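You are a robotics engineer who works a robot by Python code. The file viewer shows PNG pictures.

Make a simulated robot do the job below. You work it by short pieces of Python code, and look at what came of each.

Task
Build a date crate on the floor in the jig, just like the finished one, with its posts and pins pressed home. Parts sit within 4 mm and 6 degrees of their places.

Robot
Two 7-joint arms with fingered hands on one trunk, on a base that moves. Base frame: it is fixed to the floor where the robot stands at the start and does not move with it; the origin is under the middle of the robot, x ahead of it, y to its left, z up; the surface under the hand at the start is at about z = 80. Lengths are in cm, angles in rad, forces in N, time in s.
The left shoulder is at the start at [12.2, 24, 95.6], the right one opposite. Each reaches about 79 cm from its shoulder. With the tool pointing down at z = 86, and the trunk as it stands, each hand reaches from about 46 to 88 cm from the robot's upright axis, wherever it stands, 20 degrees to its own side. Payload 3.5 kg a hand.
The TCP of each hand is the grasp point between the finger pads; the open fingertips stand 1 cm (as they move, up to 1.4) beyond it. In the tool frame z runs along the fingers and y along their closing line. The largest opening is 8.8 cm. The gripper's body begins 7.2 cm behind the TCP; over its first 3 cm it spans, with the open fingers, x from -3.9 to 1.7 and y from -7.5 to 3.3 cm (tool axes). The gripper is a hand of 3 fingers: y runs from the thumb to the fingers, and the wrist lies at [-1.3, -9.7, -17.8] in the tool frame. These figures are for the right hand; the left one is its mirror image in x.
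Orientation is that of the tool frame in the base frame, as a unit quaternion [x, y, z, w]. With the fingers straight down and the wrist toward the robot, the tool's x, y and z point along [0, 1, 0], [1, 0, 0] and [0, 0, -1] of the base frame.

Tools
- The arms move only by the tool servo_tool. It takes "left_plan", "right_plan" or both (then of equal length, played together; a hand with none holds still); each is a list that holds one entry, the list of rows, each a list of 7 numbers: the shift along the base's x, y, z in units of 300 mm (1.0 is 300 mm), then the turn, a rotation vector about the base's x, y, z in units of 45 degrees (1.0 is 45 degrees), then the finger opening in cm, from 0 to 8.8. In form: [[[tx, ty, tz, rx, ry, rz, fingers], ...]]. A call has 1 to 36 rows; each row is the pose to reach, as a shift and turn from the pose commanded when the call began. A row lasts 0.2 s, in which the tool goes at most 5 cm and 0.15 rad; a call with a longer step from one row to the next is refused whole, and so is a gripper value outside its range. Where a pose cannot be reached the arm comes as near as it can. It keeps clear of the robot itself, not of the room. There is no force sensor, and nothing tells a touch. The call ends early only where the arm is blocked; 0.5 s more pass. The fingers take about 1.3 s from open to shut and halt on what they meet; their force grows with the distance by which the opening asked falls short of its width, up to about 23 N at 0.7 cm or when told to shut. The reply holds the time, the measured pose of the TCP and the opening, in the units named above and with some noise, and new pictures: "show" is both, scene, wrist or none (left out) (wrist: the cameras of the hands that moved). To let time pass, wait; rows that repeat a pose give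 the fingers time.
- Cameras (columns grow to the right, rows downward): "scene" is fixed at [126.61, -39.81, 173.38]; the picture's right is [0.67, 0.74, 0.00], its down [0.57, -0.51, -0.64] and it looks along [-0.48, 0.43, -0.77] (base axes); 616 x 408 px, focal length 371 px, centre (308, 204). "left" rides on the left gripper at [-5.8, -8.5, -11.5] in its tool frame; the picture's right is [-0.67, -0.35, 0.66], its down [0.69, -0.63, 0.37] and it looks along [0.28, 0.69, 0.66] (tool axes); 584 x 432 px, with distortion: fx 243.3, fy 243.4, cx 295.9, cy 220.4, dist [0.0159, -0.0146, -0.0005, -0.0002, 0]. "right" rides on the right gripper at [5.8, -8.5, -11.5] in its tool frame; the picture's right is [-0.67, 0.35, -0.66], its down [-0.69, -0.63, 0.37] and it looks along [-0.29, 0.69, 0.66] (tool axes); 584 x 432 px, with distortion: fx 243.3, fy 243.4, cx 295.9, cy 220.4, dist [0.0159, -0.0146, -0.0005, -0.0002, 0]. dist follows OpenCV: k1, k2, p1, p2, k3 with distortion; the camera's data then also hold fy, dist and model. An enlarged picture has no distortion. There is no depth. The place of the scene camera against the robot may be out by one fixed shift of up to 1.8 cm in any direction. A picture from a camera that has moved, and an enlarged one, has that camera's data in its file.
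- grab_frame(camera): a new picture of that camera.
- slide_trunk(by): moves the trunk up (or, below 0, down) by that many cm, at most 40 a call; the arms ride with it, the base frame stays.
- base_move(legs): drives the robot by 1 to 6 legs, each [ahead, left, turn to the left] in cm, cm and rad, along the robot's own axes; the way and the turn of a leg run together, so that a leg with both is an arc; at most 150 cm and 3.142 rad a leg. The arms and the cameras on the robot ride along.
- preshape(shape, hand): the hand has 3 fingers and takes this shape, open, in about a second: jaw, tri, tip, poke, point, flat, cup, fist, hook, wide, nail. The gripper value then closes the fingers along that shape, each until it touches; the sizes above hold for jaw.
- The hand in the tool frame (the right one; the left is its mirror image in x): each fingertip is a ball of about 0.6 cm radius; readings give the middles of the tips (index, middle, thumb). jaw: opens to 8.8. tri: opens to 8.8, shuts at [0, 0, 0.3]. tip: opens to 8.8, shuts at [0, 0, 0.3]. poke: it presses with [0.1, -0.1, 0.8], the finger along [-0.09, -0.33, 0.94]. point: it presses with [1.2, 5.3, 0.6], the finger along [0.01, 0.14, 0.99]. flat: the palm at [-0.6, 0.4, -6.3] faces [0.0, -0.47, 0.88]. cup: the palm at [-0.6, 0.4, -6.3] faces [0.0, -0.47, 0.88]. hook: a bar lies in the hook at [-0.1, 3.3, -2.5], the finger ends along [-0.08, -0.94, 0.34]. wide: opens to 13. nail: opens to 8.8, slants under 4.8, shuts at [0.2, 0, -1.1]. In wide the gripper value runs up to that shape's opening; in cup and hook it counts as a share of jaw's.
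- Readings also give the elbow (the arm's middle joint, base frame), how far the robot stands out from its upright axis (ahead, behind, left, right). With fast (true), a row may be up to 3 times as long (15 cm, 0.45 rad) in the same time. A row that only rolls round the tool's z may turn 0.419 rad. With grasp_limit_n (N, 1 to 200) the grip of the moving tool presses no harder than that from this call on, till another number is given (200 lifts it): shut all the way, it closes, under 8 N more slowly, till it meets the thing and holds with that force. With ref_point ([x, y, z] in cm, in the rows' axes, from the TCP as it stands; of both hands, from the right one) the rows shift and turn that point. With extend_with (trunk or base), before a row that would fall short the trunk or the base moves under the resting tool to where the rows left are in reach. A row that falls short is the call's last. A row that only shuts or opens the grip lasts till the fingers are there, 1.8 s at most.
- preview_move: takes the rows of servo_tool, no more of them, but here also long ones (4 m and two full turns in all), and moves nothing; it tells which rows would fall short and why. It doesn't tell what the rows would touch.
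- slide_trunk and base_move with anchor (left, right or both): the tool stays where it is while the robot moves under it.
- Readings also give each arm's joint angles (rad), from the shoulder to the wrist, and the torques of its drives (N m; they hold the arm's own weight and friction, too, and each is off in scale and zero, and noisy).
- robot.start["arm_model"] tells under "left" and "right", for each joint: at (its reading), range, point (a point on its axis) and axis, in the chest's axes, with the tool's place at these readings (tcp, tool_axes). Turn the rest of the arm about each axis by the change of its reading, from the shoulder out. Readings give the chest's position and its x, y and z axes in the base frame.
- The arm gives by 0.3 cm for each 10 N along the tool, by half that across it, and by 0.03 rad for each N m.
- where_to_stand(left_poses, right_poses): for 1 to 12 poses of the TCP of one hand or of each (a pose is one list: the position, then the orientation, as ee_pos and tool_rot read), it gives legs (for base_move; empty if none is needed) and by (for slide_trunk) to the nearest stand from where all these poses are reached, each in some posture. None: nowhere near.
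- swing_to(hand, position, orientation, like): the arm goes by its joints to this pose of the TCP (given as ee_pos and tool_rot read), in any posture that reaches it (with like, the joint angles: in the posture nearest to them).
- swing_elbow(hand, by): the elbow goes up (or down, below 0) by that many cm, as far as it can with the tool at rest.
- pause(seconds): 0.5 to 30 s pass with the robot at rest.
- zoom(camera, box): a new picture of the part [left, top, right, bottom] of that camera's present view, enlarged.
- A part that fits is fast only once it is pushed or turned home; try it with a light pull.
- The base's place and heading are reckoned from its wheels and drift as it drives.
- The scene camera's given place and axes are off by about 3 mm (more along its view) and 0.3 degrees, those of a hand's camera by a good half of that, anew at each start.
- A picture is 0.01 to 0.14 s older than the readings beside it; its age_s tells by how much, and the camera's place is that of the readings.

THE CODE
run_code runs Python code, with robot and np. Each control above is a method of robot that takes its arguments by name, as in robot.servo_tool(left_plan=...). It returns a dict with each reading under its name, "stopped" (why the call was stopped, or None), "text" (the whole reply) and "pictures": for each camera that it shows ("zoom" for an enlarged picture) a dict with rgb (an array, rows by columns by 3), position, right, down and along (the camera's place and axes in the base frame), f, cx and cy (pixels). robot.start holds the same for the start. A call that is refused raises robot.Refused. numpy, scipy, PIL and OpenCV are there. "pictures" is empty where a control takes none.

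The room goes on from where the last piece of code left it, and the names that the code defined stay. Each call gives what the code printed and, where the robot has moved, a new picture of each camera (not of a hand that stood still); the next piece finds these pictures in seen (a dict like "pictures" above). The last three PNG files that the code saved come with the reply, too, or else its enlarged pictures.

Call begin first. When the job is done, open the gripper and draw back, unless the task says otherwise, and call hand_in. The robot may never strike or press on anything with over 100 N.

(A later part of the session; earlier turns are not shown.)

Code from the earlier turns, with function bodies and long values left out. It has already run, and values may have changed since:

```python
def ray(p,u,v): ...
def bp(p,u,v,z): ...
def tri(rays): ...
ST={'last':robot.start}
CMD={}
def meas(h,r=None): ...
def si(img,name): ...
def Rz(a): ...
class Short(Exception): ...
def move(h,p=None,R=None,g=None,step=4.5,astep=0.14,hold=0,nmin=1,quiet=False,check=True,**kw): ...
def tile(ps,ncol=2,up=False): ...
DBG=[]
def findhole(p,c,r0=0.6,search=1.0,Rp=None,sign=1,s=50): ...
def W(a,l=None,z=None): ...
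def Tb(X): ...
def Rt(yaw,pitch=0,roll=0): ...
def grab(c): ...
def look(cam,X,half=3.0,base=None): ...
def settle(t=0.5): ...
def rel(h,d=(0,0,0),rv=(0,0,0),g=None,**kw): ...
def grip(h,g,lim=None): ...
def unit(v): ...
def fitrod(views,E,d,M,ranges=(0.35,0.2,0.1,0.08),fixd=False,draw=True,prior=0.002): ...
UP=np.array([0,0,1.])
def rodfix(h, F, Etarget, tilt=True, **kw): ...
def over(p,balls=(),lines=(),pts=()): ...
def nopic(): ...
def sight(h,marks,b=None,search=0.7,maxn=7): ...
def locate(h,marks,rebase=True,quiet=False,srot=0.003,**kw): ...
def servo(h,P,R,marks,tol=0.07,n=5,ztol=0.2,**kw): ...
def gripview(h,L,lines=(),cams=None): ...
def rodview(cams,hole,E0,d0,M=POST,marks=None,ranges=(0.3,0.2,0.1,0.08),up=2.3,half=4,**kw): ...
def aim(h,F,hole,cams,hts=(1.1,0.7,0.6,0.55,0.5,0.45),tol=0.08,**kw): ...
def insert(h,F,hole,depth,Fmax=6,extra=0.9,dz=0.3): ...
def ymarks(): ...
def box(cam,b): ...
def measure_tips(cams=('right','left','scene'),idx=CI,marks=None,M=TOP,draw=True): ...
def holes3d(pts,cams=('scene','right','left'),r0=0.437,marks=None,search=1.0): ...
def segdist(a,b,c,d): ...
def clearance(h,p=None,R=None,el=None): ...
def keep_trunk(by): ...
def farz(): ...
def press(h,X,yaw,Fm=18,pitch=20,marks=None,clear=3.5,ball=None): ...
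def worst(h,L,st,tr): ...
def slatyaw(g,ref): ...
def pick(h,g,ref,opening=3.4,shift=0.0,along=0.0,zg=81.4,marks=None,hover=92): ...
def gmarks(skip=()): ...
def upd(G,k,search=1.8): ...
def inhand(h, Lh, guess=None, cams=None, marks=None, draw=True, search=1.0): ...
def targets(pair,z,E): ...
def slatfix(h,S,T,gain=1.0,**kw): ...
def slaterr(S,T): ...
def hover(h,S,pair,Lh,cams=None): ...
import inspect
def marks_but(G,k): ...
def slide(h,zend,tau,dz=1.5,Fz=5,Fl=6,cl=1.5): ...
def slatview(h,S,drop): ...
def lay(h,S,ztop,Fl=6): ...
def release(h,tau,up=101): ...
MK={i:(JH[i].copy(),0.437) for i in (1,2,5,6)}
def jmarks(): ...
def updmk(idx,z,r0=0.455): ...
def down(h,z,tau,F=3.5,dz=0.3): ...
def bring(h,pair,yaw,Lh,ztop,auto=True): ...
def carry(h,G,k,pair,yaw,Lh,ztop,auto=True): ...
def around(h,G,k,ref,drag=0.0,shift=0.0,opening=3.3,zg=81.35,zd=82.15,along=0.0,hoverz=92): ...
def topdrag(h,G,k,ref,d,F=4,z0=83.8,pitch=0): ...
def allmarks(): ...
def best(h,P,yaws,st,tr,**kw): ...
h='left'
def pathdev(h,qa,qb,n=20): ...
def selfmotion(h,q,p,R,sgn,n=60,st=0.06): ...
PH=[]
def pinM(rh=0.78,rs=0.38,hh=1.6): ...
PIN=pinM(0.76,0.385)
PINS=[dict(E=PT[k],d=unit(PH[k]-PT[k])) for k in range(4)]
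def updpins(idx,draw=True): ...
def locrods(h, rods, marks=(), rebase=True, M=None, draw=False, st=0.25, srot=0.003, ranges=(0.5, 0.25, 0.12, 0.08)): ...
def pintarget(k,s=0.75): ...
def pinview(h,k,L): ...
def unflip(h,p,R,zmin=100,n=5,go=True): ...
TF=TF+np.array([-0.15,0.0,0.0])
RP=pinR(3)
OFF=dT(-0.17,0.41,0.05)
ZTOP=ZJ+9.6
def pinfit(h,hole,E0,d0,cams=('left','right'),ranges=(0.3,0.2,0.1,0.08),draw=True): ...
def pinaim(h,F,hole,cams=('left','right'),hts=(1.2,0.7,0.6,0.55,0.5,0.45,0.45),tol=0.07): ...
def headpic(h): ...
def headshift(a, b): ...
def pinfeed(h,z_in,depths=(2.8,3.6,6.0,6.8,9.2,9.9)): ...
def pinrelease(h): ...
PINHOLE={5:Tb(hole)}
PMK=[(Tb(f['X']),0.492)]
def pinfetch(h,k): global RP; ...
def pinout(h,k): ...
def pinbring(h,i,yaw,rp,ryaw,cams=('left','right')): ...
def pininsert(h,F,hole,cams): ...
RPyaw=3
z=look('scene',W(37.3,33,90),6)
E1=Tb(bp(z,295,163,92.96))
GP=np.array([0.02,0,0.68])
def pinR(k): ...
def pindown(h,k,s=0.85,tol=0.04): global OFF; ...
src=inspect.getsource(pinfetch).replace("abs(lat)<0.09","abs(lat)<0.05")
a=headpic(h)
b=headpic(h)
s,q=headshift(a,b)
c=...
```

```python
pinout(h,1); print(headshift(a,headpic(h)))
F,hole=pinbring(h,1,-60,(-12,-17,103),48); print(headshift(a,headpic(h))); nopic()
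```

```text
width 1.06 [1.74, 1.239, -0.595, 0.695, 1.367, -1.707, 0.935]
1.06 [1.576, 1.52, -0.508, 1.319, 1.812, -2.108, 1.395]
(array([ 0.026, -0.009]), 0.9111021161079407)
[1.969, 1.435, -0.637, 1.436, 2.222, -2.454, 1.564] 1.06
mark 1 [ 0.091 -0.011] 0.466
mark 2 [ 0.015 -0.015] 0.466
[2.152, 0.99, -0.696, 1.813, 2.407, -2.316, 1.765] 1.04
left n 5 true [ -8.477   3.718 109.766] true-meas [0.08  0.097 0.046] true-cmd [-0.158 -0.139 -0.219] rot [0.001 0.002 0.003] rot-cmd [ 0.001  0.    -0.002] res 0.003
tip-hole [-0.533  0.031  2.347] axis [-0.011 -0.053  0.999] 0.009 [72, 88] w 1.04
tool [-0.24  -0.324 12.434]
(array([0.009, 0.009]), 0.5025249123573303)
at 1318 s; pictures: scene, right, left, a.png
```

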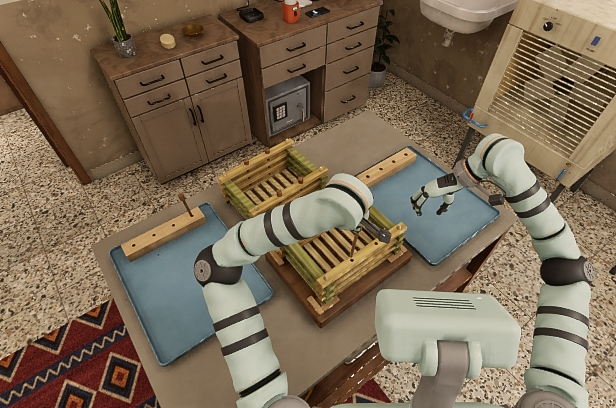

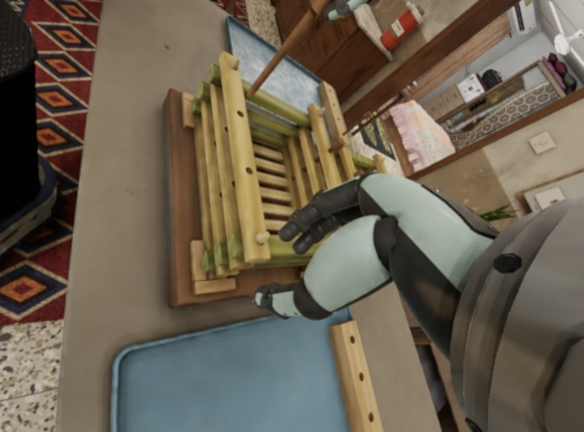

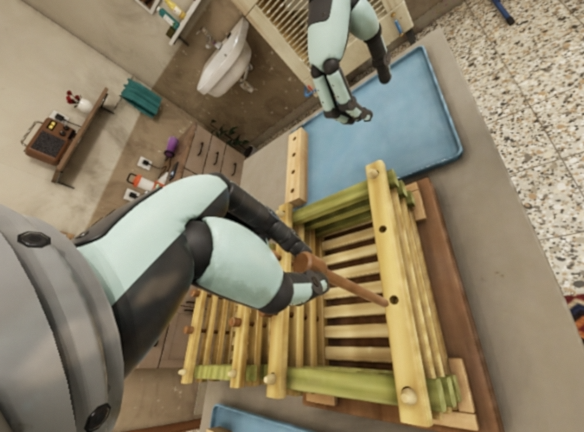

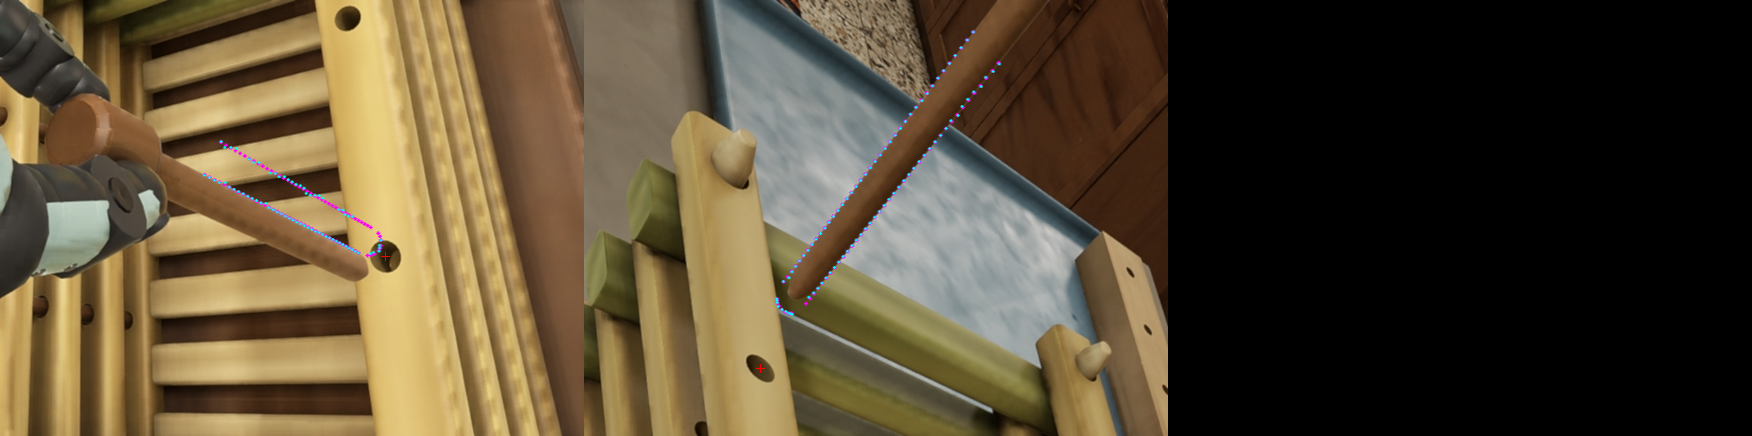

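```python
L=locate(h,allmarks(),quiet=True); Lr=locate('right',allmarks(),rebase=False,quiet=True); E0=L['p']+L['R'].apply([0,0,12.3])
V=[L['corr'](look(h,E0+UP*3.6,5.5)),Lr['corr'](look('right',E0+UP*3.6,5.5))]
P,e=tri([ray(V[0],359,272),ray(V[1],210,294)]); print(Tb(P)-Tb(hole),e)
d0=unit(L['p']+L['R'].apply(GP)-P)
F=pinfit(h,hole,P,d0,('left','right','scene'),ranges=(0.3,0.2,0.1,0.08)); print(L['R'].inv().apply(F['E']-L['p'])); nopic()
```

```text
[-0.059  0.759  2.241] [0.021225426199406247, 0.02122542619939491]
tip-hole [-0.118  0.706  2.417] axis [-0.014 -0.053  0.998] 0.007 [89, 89, 89] w 1.04
[ 0.456 -0.703 12.365]
at 1318 s; pictures: a.png
```

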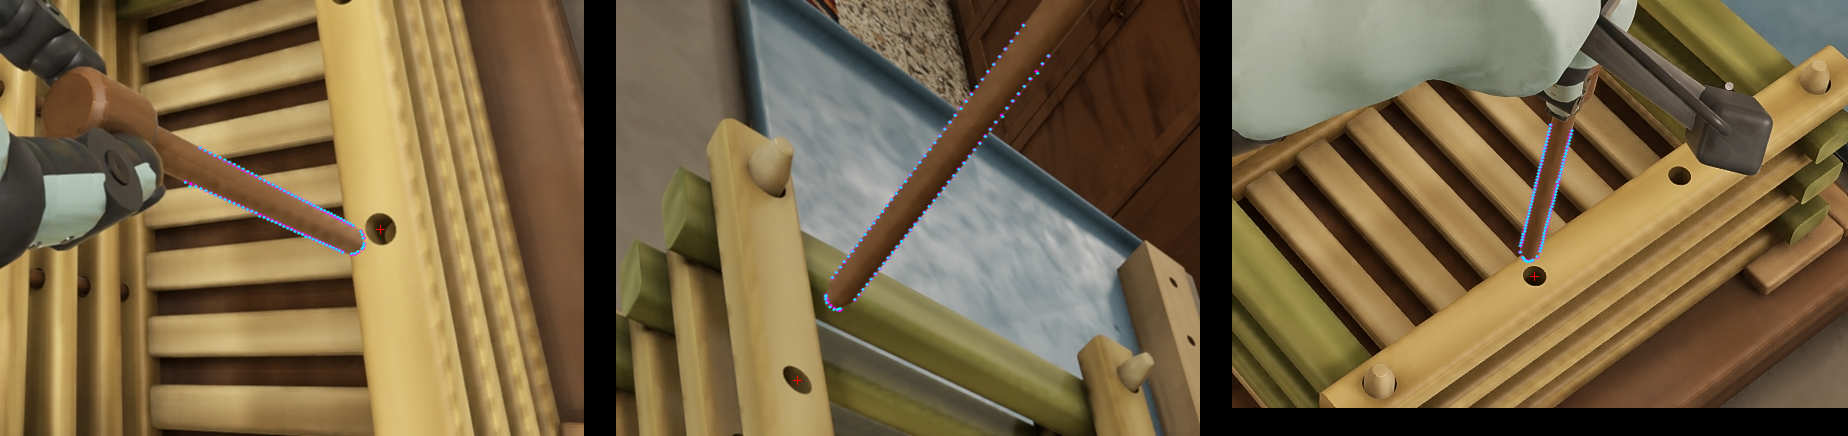

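```python
def pinaim(h,F,hole,cams=('left','right'),hts=(1.6,0.9,0.7,0.6,0.55,0.5,0.45,0.45,0.45),tol=0.075):
    for k,ht in enumerate(hts):
        tilt=np.hypot(*F['d'][:2])>(0.015 if k==0 else 0.03)
        e=hole-F['E']; T=F['E']+e*(1 if k==0 else 0.7); T[2]=hole[2]+ht
        rodfix(h,F,T,tilt=tilt,step=0.4,astep=0.02,quiet=True,nmin=2)
        F=pinfit(h,hole,T,UP if tilt else F['d'],cams)
        if F['med']>0.04: raise Short('bad fit')
        if np.hypot(*(F['E']-hole)[:2])<tol and F['E'][2]-hole[2]<0.9: break
    return F
ok,z_in=pininsert(h,F,hole,('left','right','scene')); print(ok)
```

```text
tip-hole [-0.029  0.144  1.768] axis [ 0.003 -0.011  1.   ] 0.004 [89, 89, 89] w 1.04
tip-hole [-0.023 -0.029  0.849] axis [ 0.007 -0.009  1.   ] 0.004 [89, 89, 89] w 1.04
depth 0.3 slip [0.   0.01] 1.0 w 1.04 [-0.247 -2.131 -0.59 ]
depth 0.8 slip [0.   0.01] 1.0 w 1.04 [-0.238 -3.606 -1.009]
depth 2.8 slip [0.   0.01] 0.98 w 1.04 [-0.166 -4.157 -1.002]
depth 3.6 slip [0.   0.02] 0.98 w 1.04 [-0.164 -2.778 -0.713]
depth 6.0 slip [0.   0.01] 0.99 w 1.04 [-0.576 -4.764 -1.273]
depth 6.8 slip [0.   0.01] 0.98 w 1.04 [-0.347 -5.673 -1.25 ]
depth 9.2 slip [0.   0.02] 0.98 w 1.04 [ 0.04  -3.727 -1.304]
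depth 9.7 slip [-0.02  0.02] 0.96 w 1.04 [-0.072 -3.302  0.111]
depth 10.0 slip [-0.07 -0.02] 0.97 w 1.05 [-0.276 -6.534  1.273]
True
at 1331 s; pictures: scene, left, b.png, a.png
```

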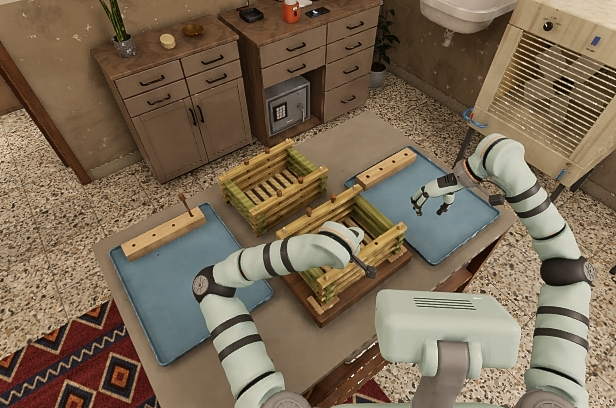

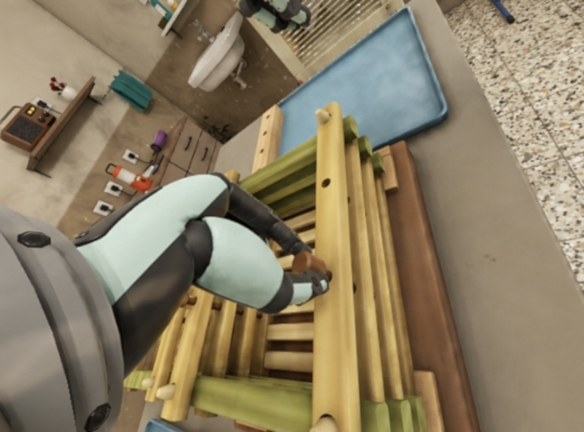

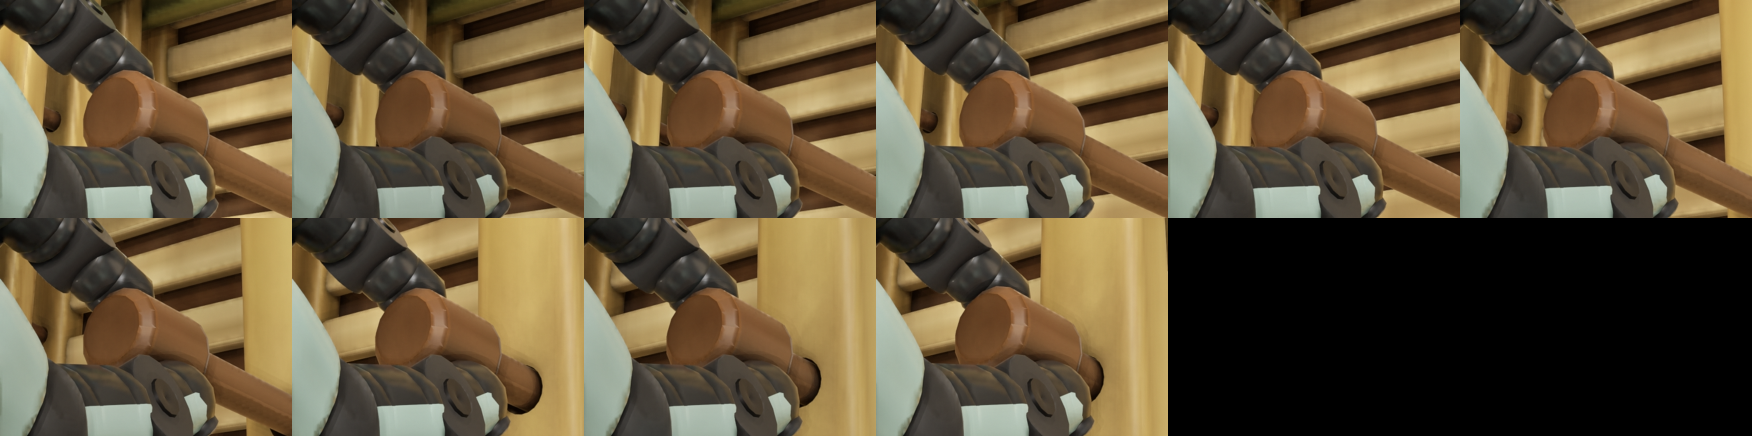

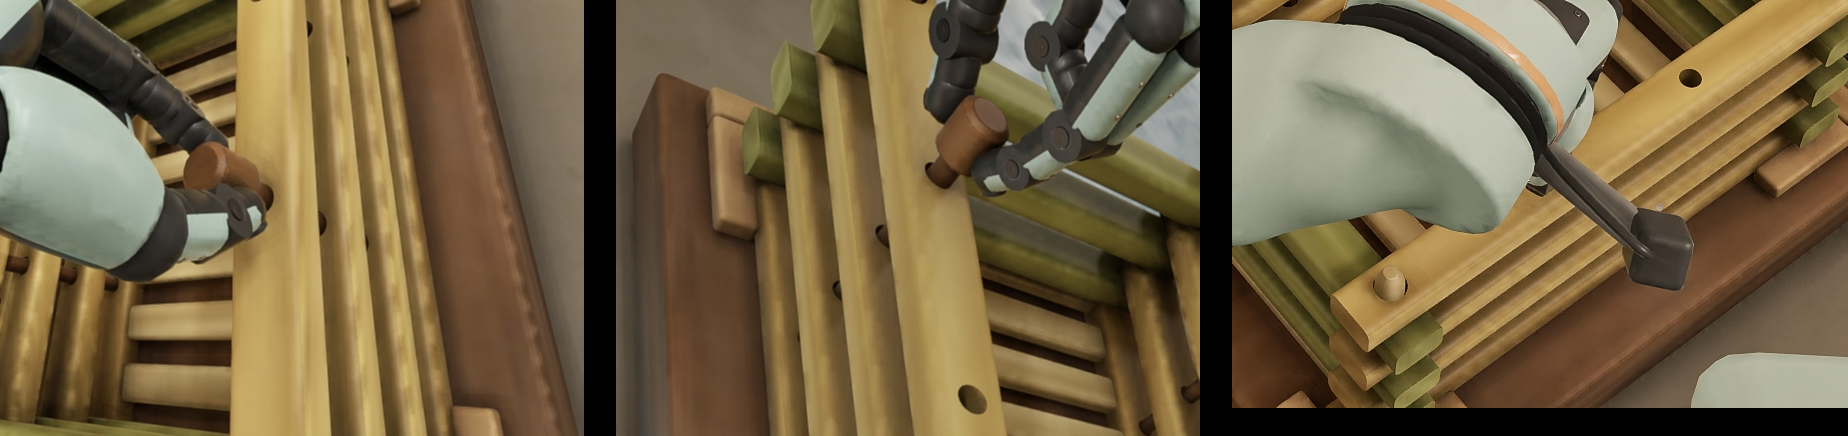

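```python
pinrelease(h); MK.pop(1); PINHOLE[1]=Tb(hole)
move(h,W(8,18,105),Rt(-25),step=3,quiet=True)
move('right',W(-4,-12,106),Rt(45),step=3,quiet=True)
updmk((2,),ZTOP)
b=grab('scene'); Xw=W(PH[1]); f=findhole(look('scene',Xw,2,b),Xw,0.5,0.7); print(Tb(f['X']),f['r'],f['q']); DBG.clear()
if f['q']>0.9: PMK.append((Tb(f['X']),0.492))
z=look('scene',W(PINS[0]['E']),4); si(tile([over(z,[],[],[W(PINS[0]['E'])])],1),'b.png')
pinfetch(h,0)
a=headpic(h); settle(2.0); print(headshift(a,headpic(h)),ST['last'][h+'_grip_width'],ST['last'][h+'_fingertips']); nopic()
```

```text
left grip 2.73 [[-0.03, 2.05, 0.41], [0.71, -0.26, -4.17], [-0.05, -2.17, 0.23]]
mark 2 [ 0.018 -0.049] 0.466
[37.125 33.345 83.3  ] 0.4939815972559349 1.0
[1.857, 1.119, -0.649, 0.559, 1.297, -1.686, 0.932]
left rods [77] holes 2 true [37.65  28.254 96.653] true-meas [ 0.072  0.324 -0.157] true-cmd [ 0.048  0.25  -0.14 ] med 0.008
left rods [77] holes 2 true [37.634 28.049 95.556] true-meas [ 0.101  0.363 -0.054] true-cmd [0.031 0.045 0.163] med 0.008
left rods [77] holes 2 true [37.424 27.85  94.45 ] true-meas [-0.037  0.309  0.06 ] true-cmd [-0.179 -0.153 -0.043] med 0.008
left rods [77] holes 2 true [37.63  28.042 93.004] true-meas [-0.041  0.338  0.004] true-cmd [0.027 0.039 0.062] med 0.008
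  x -0.03 y -0.03 z 0.21
left rods [76] holes 2 true [37.578 28.248 92.984] true-meas [-0.047  0.436  0.044] true-cmd [-0.055  0.229  0.106] med 0.008
  x -0.24 y 0.01 z 0.19
left rods [72] holes 2 true [37.795 28.069 92.973] true-meas [0.009 0.438 0.123] true-cmd [ 0.206 -0.008  0.104] med 0.006
  x -0.05 y -0.20 z 0.18
left rods [70] holes 2 true [37.574 27.867 92.669] true-meas [ 0.086  0.283 -0.061] true-cmd [-0.106 -0.16  -0.195] med 0.006
  x 0.14 y 0.04 z -0.12
left rods [72] holes 2 true [37.811 27.875 92.661] true-meas [ 0.149  0.361 -0.059] true-cmd [ 0.243 -0.087 -0.082] med 0.008
  x 0.14 y -0.20 z -0.14
left rods [74] holes 2 true [37.445 28.111 92.748] true-meas [ 0.048  0.342 -0.002] true-cmd [-0.24   0.143  0.008] med 0.005
  x -0.12 y 0.15 z -0.04
left rods [73] holes 2 true [37.581 28.107 92.677] true-meas [ 0.048  0.441 -0.063] true-cmd [ 0.04   0.071 -0.072] med 0.008
  x -0.10 y 0.02 z -0.11
left rods [72] holes 2 true [37.509 28.019 92.93 ] true-meas [-0.006  0.373  0.03 ] true-cmd [-0.075 -0.017  0.184] med 0.005
  x -0.02 y 0.09 z 0.14
left grip 2.08 [[-0.03, 1.47, 0.35], [0.67, -0.44, -4.06], [0.01, -1.55, 0.19]]
left grip 0.79 [[-0.05, 1.17, 0.44], [0.66, -0.22, -4.42], [0.03, -1.35, 0.26]]
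0.79 [[-0.05, 1.17, 0.44], [0.66, -0.22, -4.42], [0.03, -1.35, 0.26]]
(array([ 0.034, -0.017]), 0.9933883547782898) 0.9 [[-0.08, 1.09, 0.49], [0.73, -0.32, -4.61], [0.05, -1.35, 0.26]]
at 1358 s; pictures: scene, right, left, b.png, a.png
```

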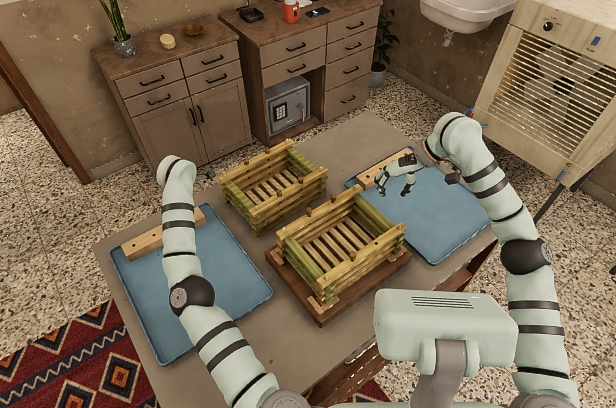

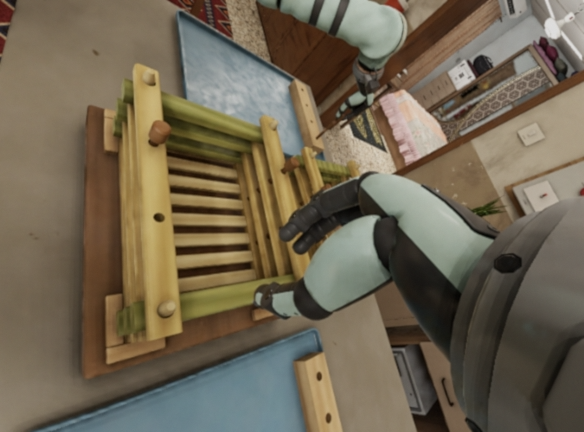

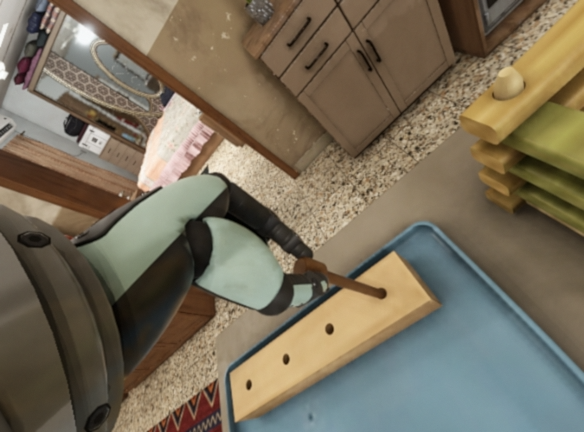

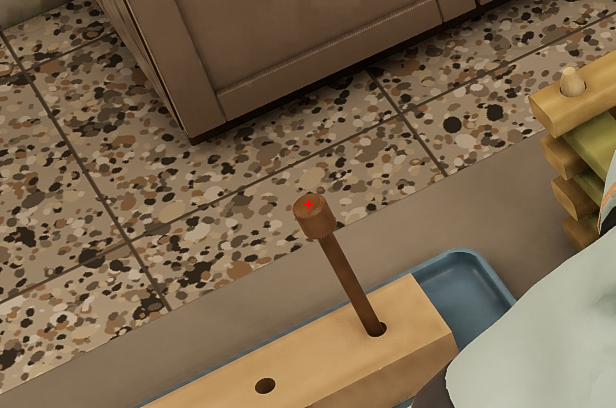

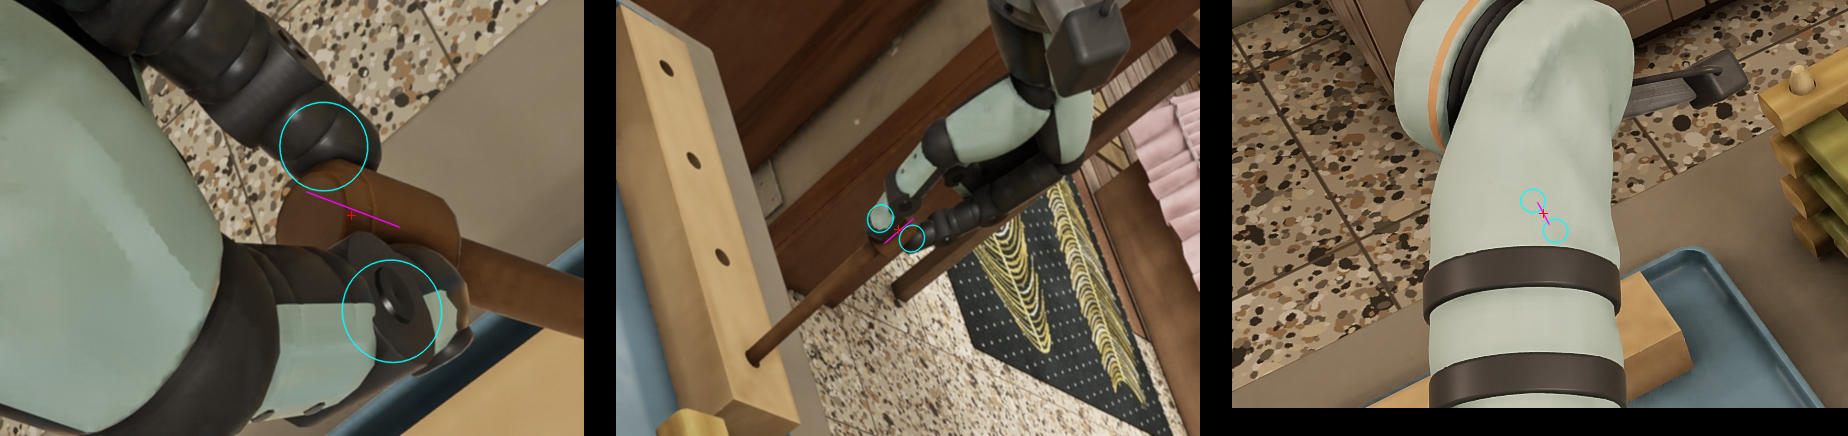

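```python
up=-Rz(TF[2]).apply(PINS[0]['d']); a=headpic(h)
rel(h,up*2.0,step=0.5,quiet=True); b=headpic(h); print(headshift(a,b),ST['last'][h+'_grip_width'],ST['last'][h+'_fingertips'])
settle(3.0); c=headpic(h); print(headshift(a,c),ST['last'][h+'_grip_width'],ST['last'][h+'_fingertips'])
si(tile([a,c,look('right',meas(h)[0],1.5)],3),'a.png'); nopic()
```

```text
(array([-0.009,  0.   ]), 0.9486330151557922) 0.9 [[-0.08, 1.09, 0.49], [0.73, -0.32, -4.61], [0.05, -1.35, 0.26]]
(array([-0.034,  0.009]), 0.9480182528495789) 1.01 [[0.09, 0.96, 0.44], [0.73, -0.32, -4.61], [-0.12, -1.37, 0.13]]
at 1362 s; pictures: scene, left, a.png
```

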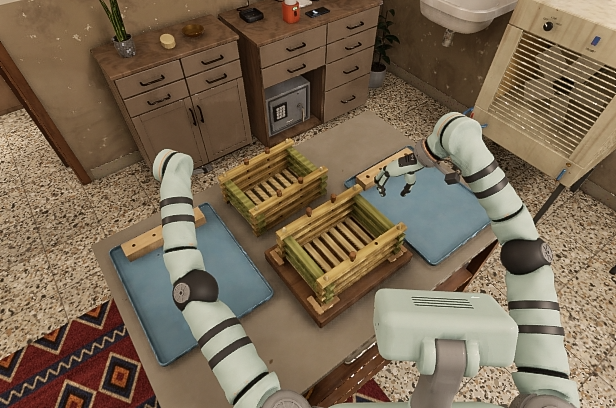

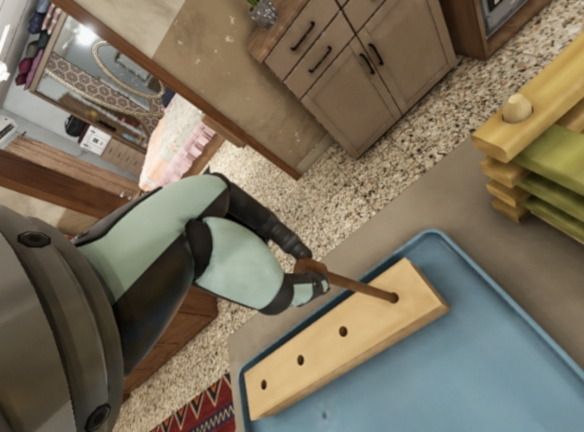

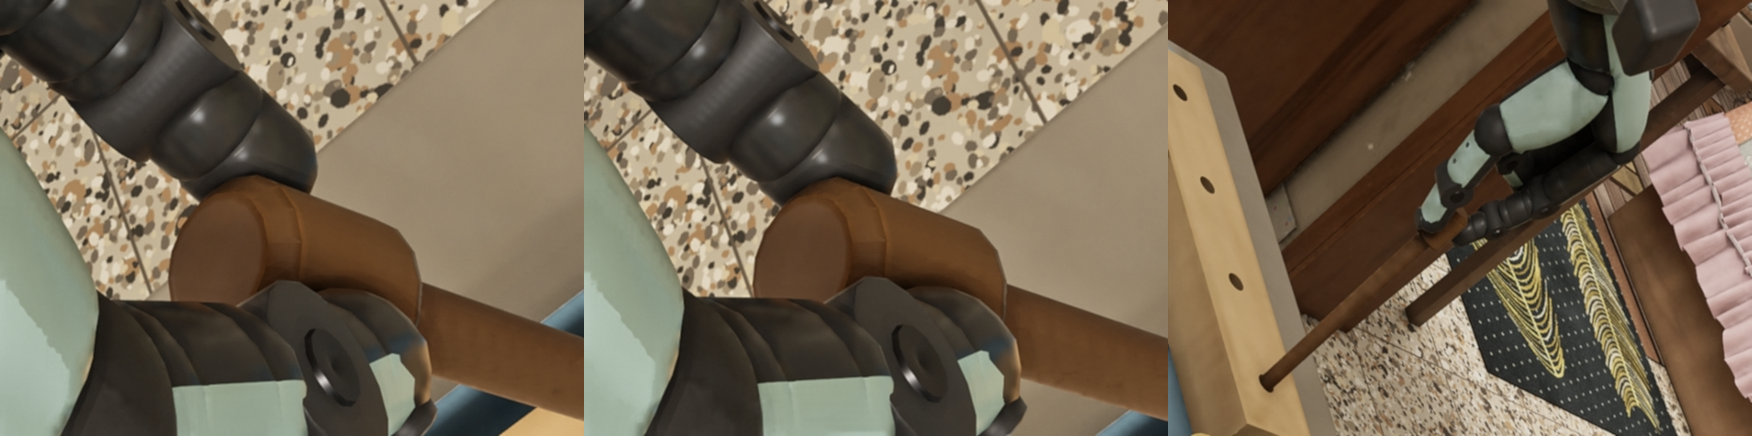

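```python
rel(h,-up*1.9,step=0.5,quiet=True); grip(h,3.0); settle(1.0)
rel(h,(0,0,2.6),step=0.7,quiet=True)
# the pin's lean, from the left camera (placed by the three free holes) and the right camera
L=locate(h,PMK,quiet=False); Lr=locate('right',allmarks()+PMK,rebase=False)
E0=W(PINS[0]['E']); d0=Rz(TF[2]).apply(PINS[0]['d'])
V=[L['corr'](look(h,E0+d0*4,5.5)),Lr['corr'](look('right',E0+d0*4,5.5))]
F=fitrod(V,E0,d0,PIN,ranges=(0.5,0.3,0.15,0.1)); print(Tb(F['E']),Rz(-TF[2]).apply(F['d']),F['med'],F['n'],PINS[0]); si(tile(F['ims'],2),'a.png'); nopic()
```

```text
left grip 2.83 [[0.0, 2.05, 0.4], [0.71, -0.33, -4.06], [-0.2, -2.18, 0.29]]
left n 2 true [37.411 27.842 95.51 ] true-meas [-0.083  0.178  0.   ] true-cmd [-0.104 -0.183 -0.12 ] rot [ 0.    -0.     0.001] rot-cmd [-0.003  0.     0.   ] res 0.009
right n 6 true [ -4.126 -11.563 106.016] true-meas [-0.009  0.081 -0.074] true-cmd [-0.126  0.437  0.016] rot [-0.002 -0.     0.001] rot-cmd [0.004 0.004 0.005] res 0.01
[37.277 28.114 92.98 ] [ 0.007 -0.055 -0.998] 0.012326463585487972 [76, 77] {'E': array([37.664, 28.08 , 92.959]), 'd': array([-0.06 , -0.066, -0.996])}
at 1367 s; pictures: scene, left, a.png
```

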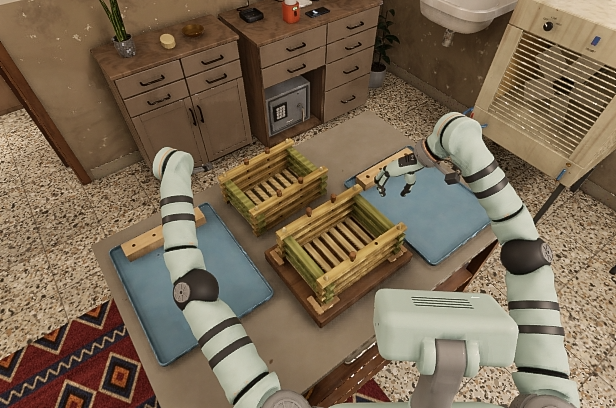

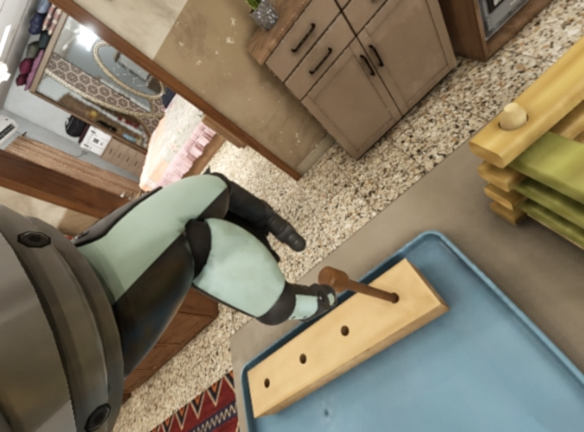

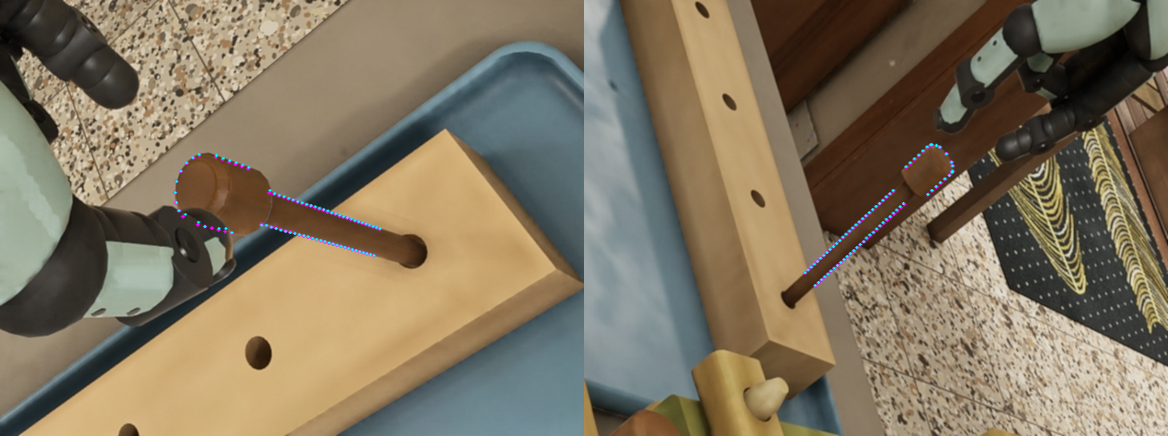

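```python
move(h,W(24,34,101),Rt(0),step=2.5,quiet=True); move(h,W(6,16,105),Rt(-28),step=3,quiet=True)
PINS[0]=dict(E=np.array([37.25,28.0,92.96]),d=unit(PH[0]-np.array([37.25,28.0,92.96])))
_am=allmarks
def allmarks(): return _am()+PMK
updpins([0]); 
GP=np.array([0.02,-0.1,0.68])
exec(inspect.getsource(pindown).replace("abs(al)<0.16 and abs(dz)<0.2","abs(al)<0.11 and -0.2<dz<0.06").replace("range(12)","range(16)").replace("i<11","i<15").replace("dz*0.6*(abs(dz)>0.1)","(dz+0.06)*0.6*(abs(dz+0.06)>0.08)"))
pinfetch(h,0)
a=headpic(h); settle(2.0); c=headpic(h); print(headshift(a,c),ST['last'][h+'_grip_width'],ST['last'][h+'_fingertips']); si(c,'b.png'); nopic()
```

```text
0 {'E': array([37.351, 28.192, 92.953]), 'd': array([-0.02 , -0.078, -0.997])} 0.005 [77, 71]
[1.869, 1.124, -0.672, 0.562, 1.311, -1.691, 0.937]
left rods [77] holes 2 true [37.483 28.156 96.763] true-meas [ 0.001  0.292 -0.067] true-cmd [ 0.06   0.045 -0.025] med 0.004
left rods [76] holes 2 true [37.515 28.201 95.695] true-meas [0.004 0.326 0.165] true-cmd [0.092 0.09  0.307] med 0.005
left rods [77] holes 2 true [37.521 27.873 94.475] true-meas [0.058 0.201 0.125] true-cmd [ 0.098 -0.238 -0.013] med 0.001
left rods [76] holes 2 true [37.44  28.258 92.817] true-meas [0.02  0.358 0.037] true-cmd [ 0.017  0.148 -0.12 ] med 0.004
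  x -0.14 y -0.03 z 0.03
left rods [74] holes 2 true [37.282 28.276 92.561] true-meas [-0.038  0.402 -0.099] true-cmd [-0.164  0.119 -0.203] med 0.004
  x -0.17 y 0.13 z -0.22
left rods [73] holes 2 true [37.355 28.173 92.726] true-meas [-0.004  0.427  0.006] true-cmd [-0.01   0.012  0.065] med 0.004
  x -0.06 y 0.06 z -0.06
left rods [73] holes 2 true [37.324 28.16  92.64 ] true-meas [-0.034  0.404 -0.08 ] true-cmd [-0.033  0.031 -0.087] med 0.004
  x -0.05 y 0.09 z -0.15
left rods [71] holes 2 true [37.507 27.828 92.868] true-meas [-0.002  0.264  0.058] true-cmd [ 0.126 -0.298  0.175] med 0.004
  x 0.29 y -0.08 z 0.08
left rods [74] holes 2 true [37.33  28.189 92.875] true-meas [-0.075  0.39   0.025] true-cmd [-0.168  0.16   0.09 ] med 0.004
  x -0.08 y 0.08 z 0.09
left rods [73] holes 2 true [37.459 28.061 92.726] true-meas [-0.035  0.247  0.016] true-cmd [ 0.075 -0.074 -0.061] med 0.001
  x 0.05 y -0.04 z -0.06
left rods [73] holes 2 true [37.473 28.028 92.713] true-meas [-0.013  0.225 -0.007] true-cmd [ 0.015 -0.07  -0.012] med 0.003
  x 0.09 y -0.05 z -0.08
left rods [73] holes 2 true [37.481 28.034 92.707] true-meas [-0.013  0.2   -0.023] true-cmd [ 0.011 -0.054 -0.006] med 0.005
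  x 0.08 y -0.06 z -0.08
left rods [73] holes 2 true [37.524 28.077 92.624] true-meas [0.056 0.144 0.024] true-cmd [ 0.046 -0.014 -0.084] med 0.004
  x 0.04 y -0.10 z -0.17
left rods [77] holes 2 true [37.596 28.272 92.892] true-meas [0.064 0.235 0.032] true-cmd [0.135 0.169 0.206] med 0.002
  x -0.15 y -0.19 z 0.10
left rods [74] holes 2 true [37.374 28.31  92.768] true-meas [0.058 0.356 0.058] true-cmd [-0.116  0.148 -0.026] med 0.004
  x -0.20 y 0.03 z -0.02
left rods [72] holes 2 true [37.401 28.054 92.566] true-meas [ 0.094  0.281 -0.084] true-cmd [ 0.02  -0.117 -0.202] med 0.004
  x 0.06 y 0.02 z -0.22
left rods [73] holes 2 true [37.343 28.076 92.552] true-meas [ 0.037  0.293 -0.098] true-cmd [-0.054 -0.018 -0.111] med 0.004
  x 0.03 y 0.08 z -0.23
left rods [73] holes 2 true [37.423 28.209 92.881] true-meas [-0.006  0.299 -0.019] true-cmd [0.035 0.108 0.223] med 0.004
  x -0.10 y -0.01 z 0.09
left rods [73] holes 2 true [37.435 28.177 92.709] true-meas [0.119 0.393 0.089] true-cmd [ 0.007  0.035 -0.081] med 0.004
  x -0.06 y -0.02 z -0.08
(array([-0.034, -0.017]), 0.9920333027839661) 2.87 [[0.0, 2.05, 0.4], [0.71, -0.33, -4.06], [-0.2, -2.18, 0.29]]
at 1392 s; pictures: scene, left, a.png, b.png
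```

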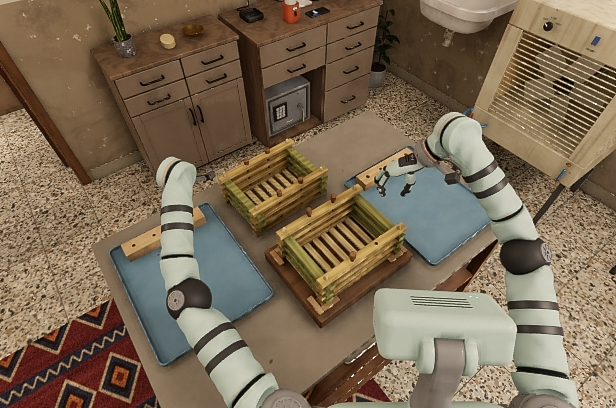

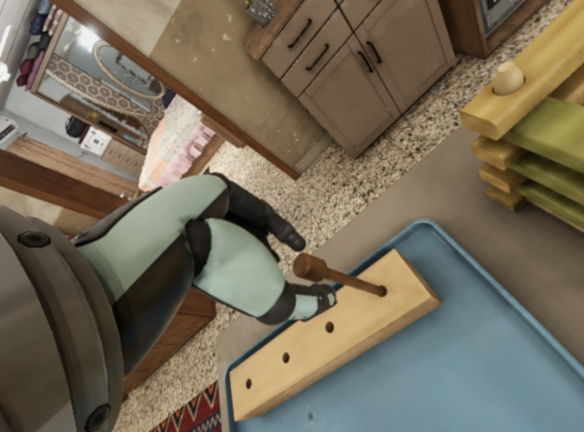

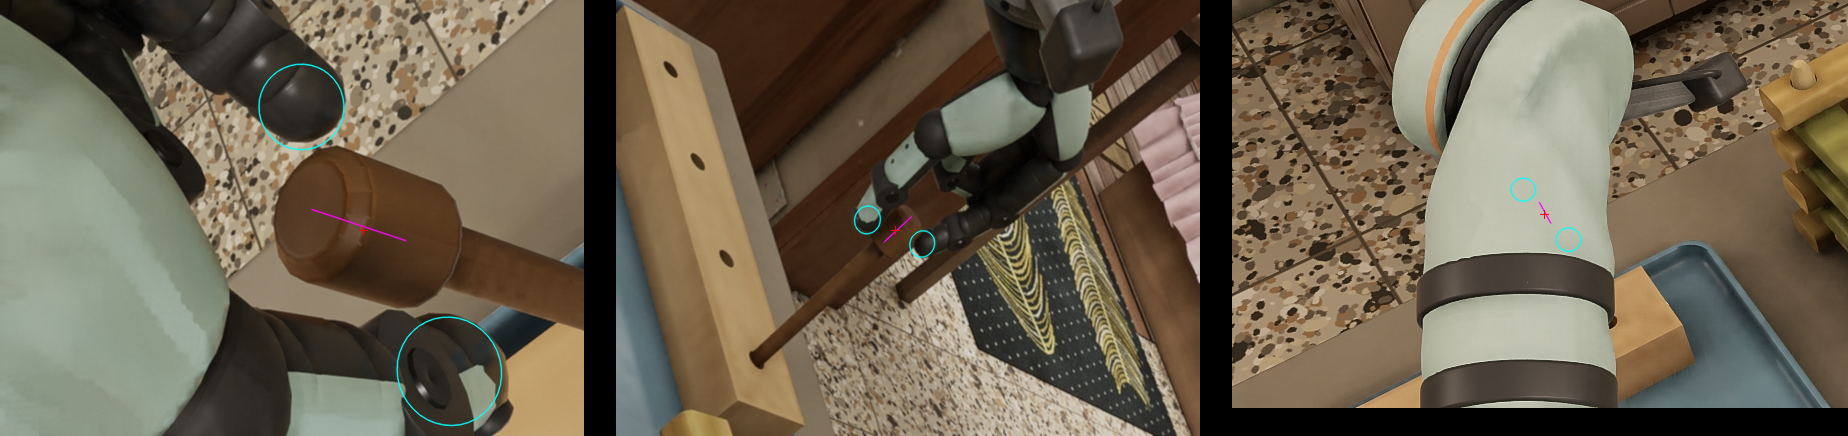

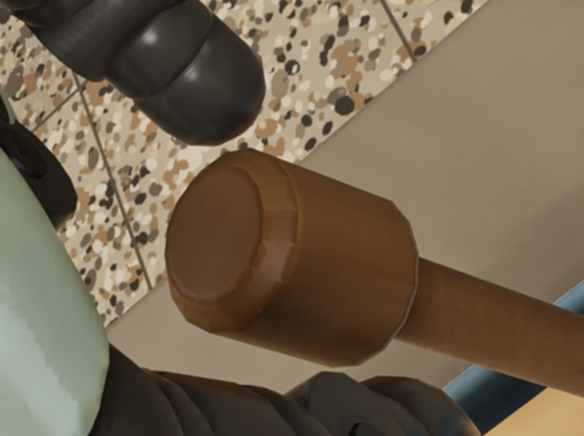

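```python
grip(h,2.1,4); grip(h,0,4); settle(0.7); print(ST['last'][h+'_grip_width'],ST['last'][h+'_fingertips'])
a=headpic(h); settle(2.5); c2=headpic(h); print(headshift(a,c2),ST['last'][h+'_grip_width'],ST['last'][h+'_fingertips']); si(tile([c,a,c2],3),'b.png'); nopic()
```

```text
left grip 2.11 [[0.01, 1.53, 0.41], [0.77, -0.46, -4.04], [-0.03, -1.83, 0.18]]
left grip 1.23 [[-0.03, 0.96, 0.34], [0.79, -0.24, -4.32], [0.02, -1.4, 0.31]]
1.05 [[-0.11, 1.02, 0.42], [0.8, -0.31, -4.43], [0.02, -1.4, 0.31]]
(array([ 0.   , -0.017]), 0.995582640171051) 1.04 [[-0.11, 1.02, 0.42], [0.72, -0.29, -4.61], [0.02, -1.4, 0.31]]
at 1397 s; pictures: scene, left, b.png
```

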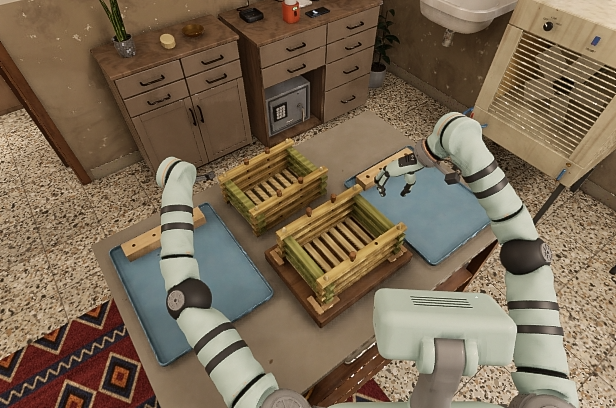

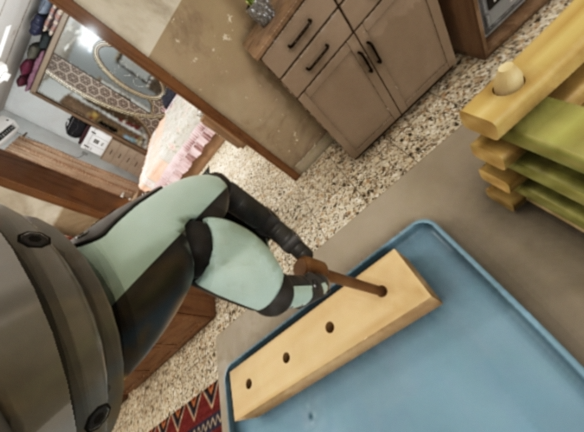

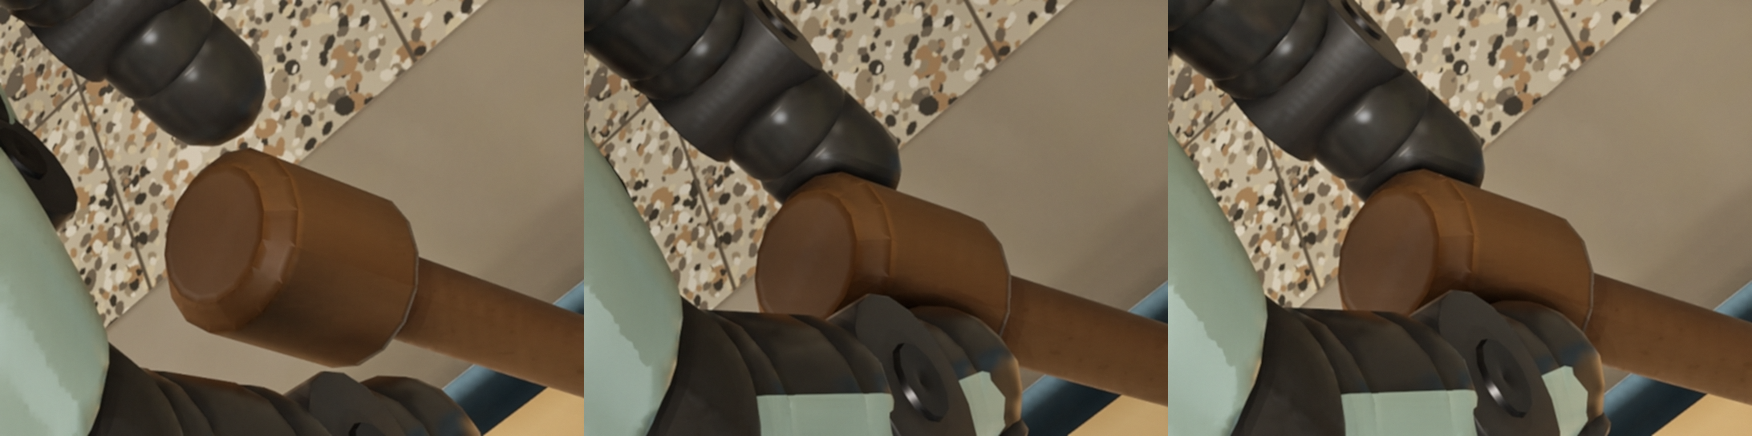

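```python
dtool=CMD[h]['R'].inv().apply(Rz(TF[2]).apply(PINS[0]['d'])); print(dtool)
exec(inspect.getsource(pinbring).replace("E0=L['p']+L['R'].apply([0,0,12.3])","E0=L['p']+L['R'].apply(np.array([0,-0.25,0.6])+dtool*11.7)").replace("pinfit(h,hole,E0,UP,cams,ranges=(0.7,0.4,0.2,0.1,0.08))","pinfit(h,hole,E0,-L['R'].apply(dtool),cams,ranges=(0.45,0.3,0.2,0.1,0.08))"))
pinout(h,0); print(headshift(a,headpic(h)))
F,hole=pinbring(h,2,-60,(-13,-23,103),48,cams=('left','right','scene')); nopic()
```

```text
[-0.072 -0.049  0.996]
width 1.04 [1.834, 1.141, -0.637, 0.607, 1.314, -1.702, 0.958]
1.03 [1.682, 1.395, -0.539, 1.265, 1.765, -2.201, 1.473]
(array([-0.026,  0.017]), 0.9563348889350891)
[1.995, 1.415, -0.635, 1.407, 2.238, -2.499, 1.581] 1.03
mark 2 [ 0.018 -0.049] 0.466
[2.178, 0.733, -0.731, 1.534, 2.196, -2.302, 1.663] 1.03
left n 1 true [ -8.233  -4.448 109.854] true-meas [ 0.046  0.168 -0.126] true-cmd [ 0.01  -0.269 -0.131] rot [-0.001 -0.     0.001] rot-cmd [0.004 0.003 0.003] res 0.001
tip-hole [-0.906  0.119  2.602] axis [ 0.082 -0.009  0.997] 0.008 [89, 89, 89] w 1.03
tool [-0.59  -0.727 12.272]
at 1411 s; pictures: scene, right, left, a.png
```

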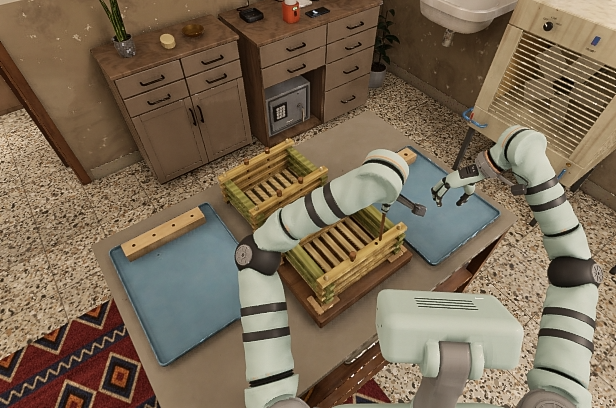

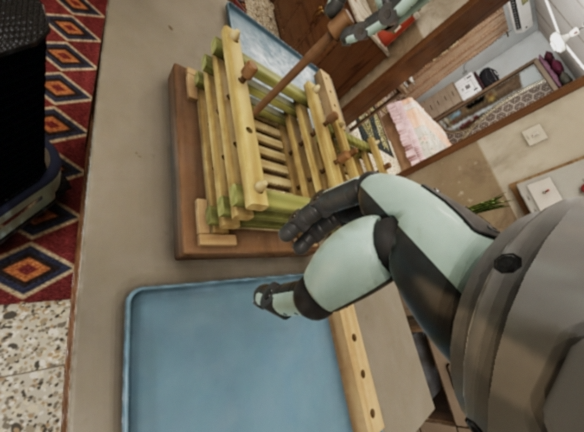

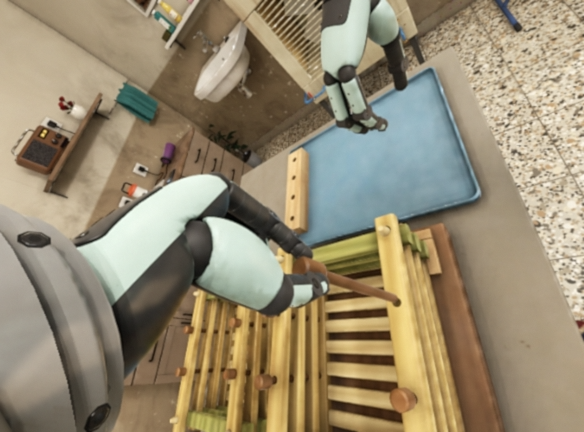

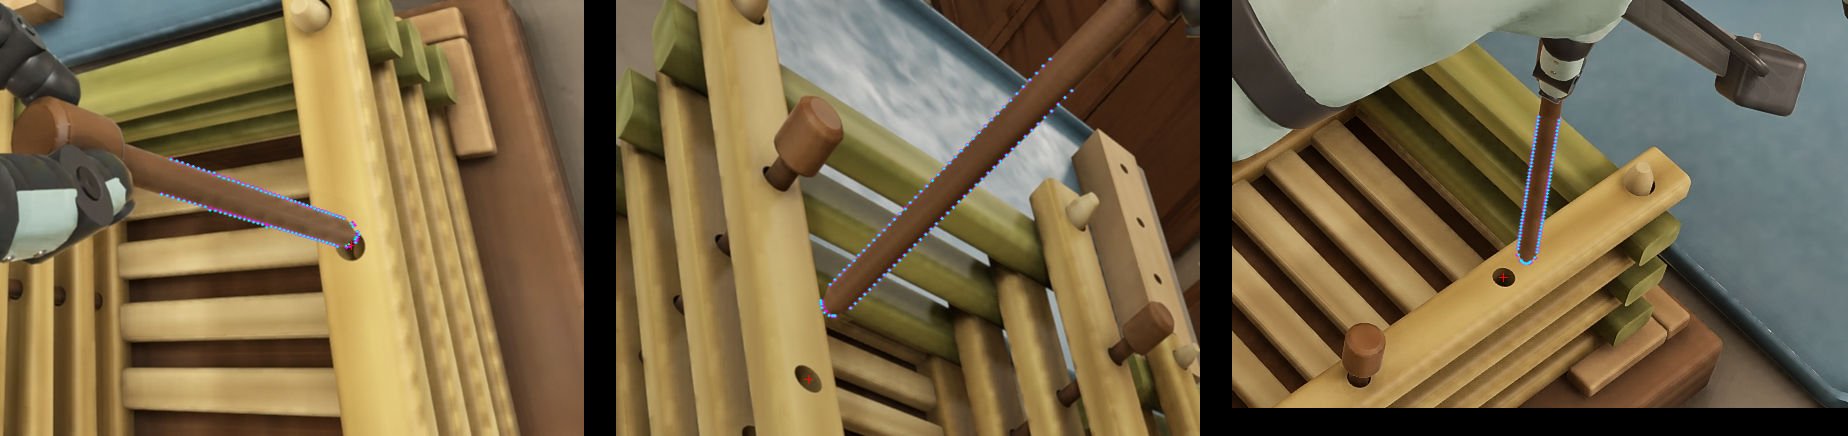

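```python
ok,z_in=pininsert(h,F,hole,('right','scene')); print(ok)
```

```text
tip-hole [ 0.008 -0.002  1.645] axis [0.003 0.003 1.   ] 0.005 [89, 89] w 1.03
tip-hole [-0.059  0.025  0.962] axis [0.002 0.001 1.   ] 0.005 [89, 89] w 1.03
tip-hole [-0.023 -0.071  0.753] axis [0.003 0.003 1.   ] 0.004 [89, 89] w 1.03
depth 0.3 slip [0. 0.] 0.98 w 1.03 [-0.177 -0.038 -0.051]
depth 0.8 slip [0. 0.] 0.95 w 1.03 [ 0.357  2.36  -0.292]
depth 2.8 slip [-0.01  0.01] 0.67 w 1.03 [ 0.213  0.593 -0.775]
depth 3.6 slip [0.   0.01] 0.86 w 1.03 [ 0.581  1.376 -0.59 ]
depth 6.0 slip [-0.01  0.01] 0.65 w 1.03 [ 0.414  1.457 -0.686]
depth 6.8 slip [-0.01  0.01] 0.81 w 1.03 [ 0.451 -0.604 -1.502]
depth 9.2 slip [0.62 0.21] 0.67 w 1.03 [ 0.798  1.732 -0.586]
False
at 1424 s; pictures: scene, left, b.png, a.png
```

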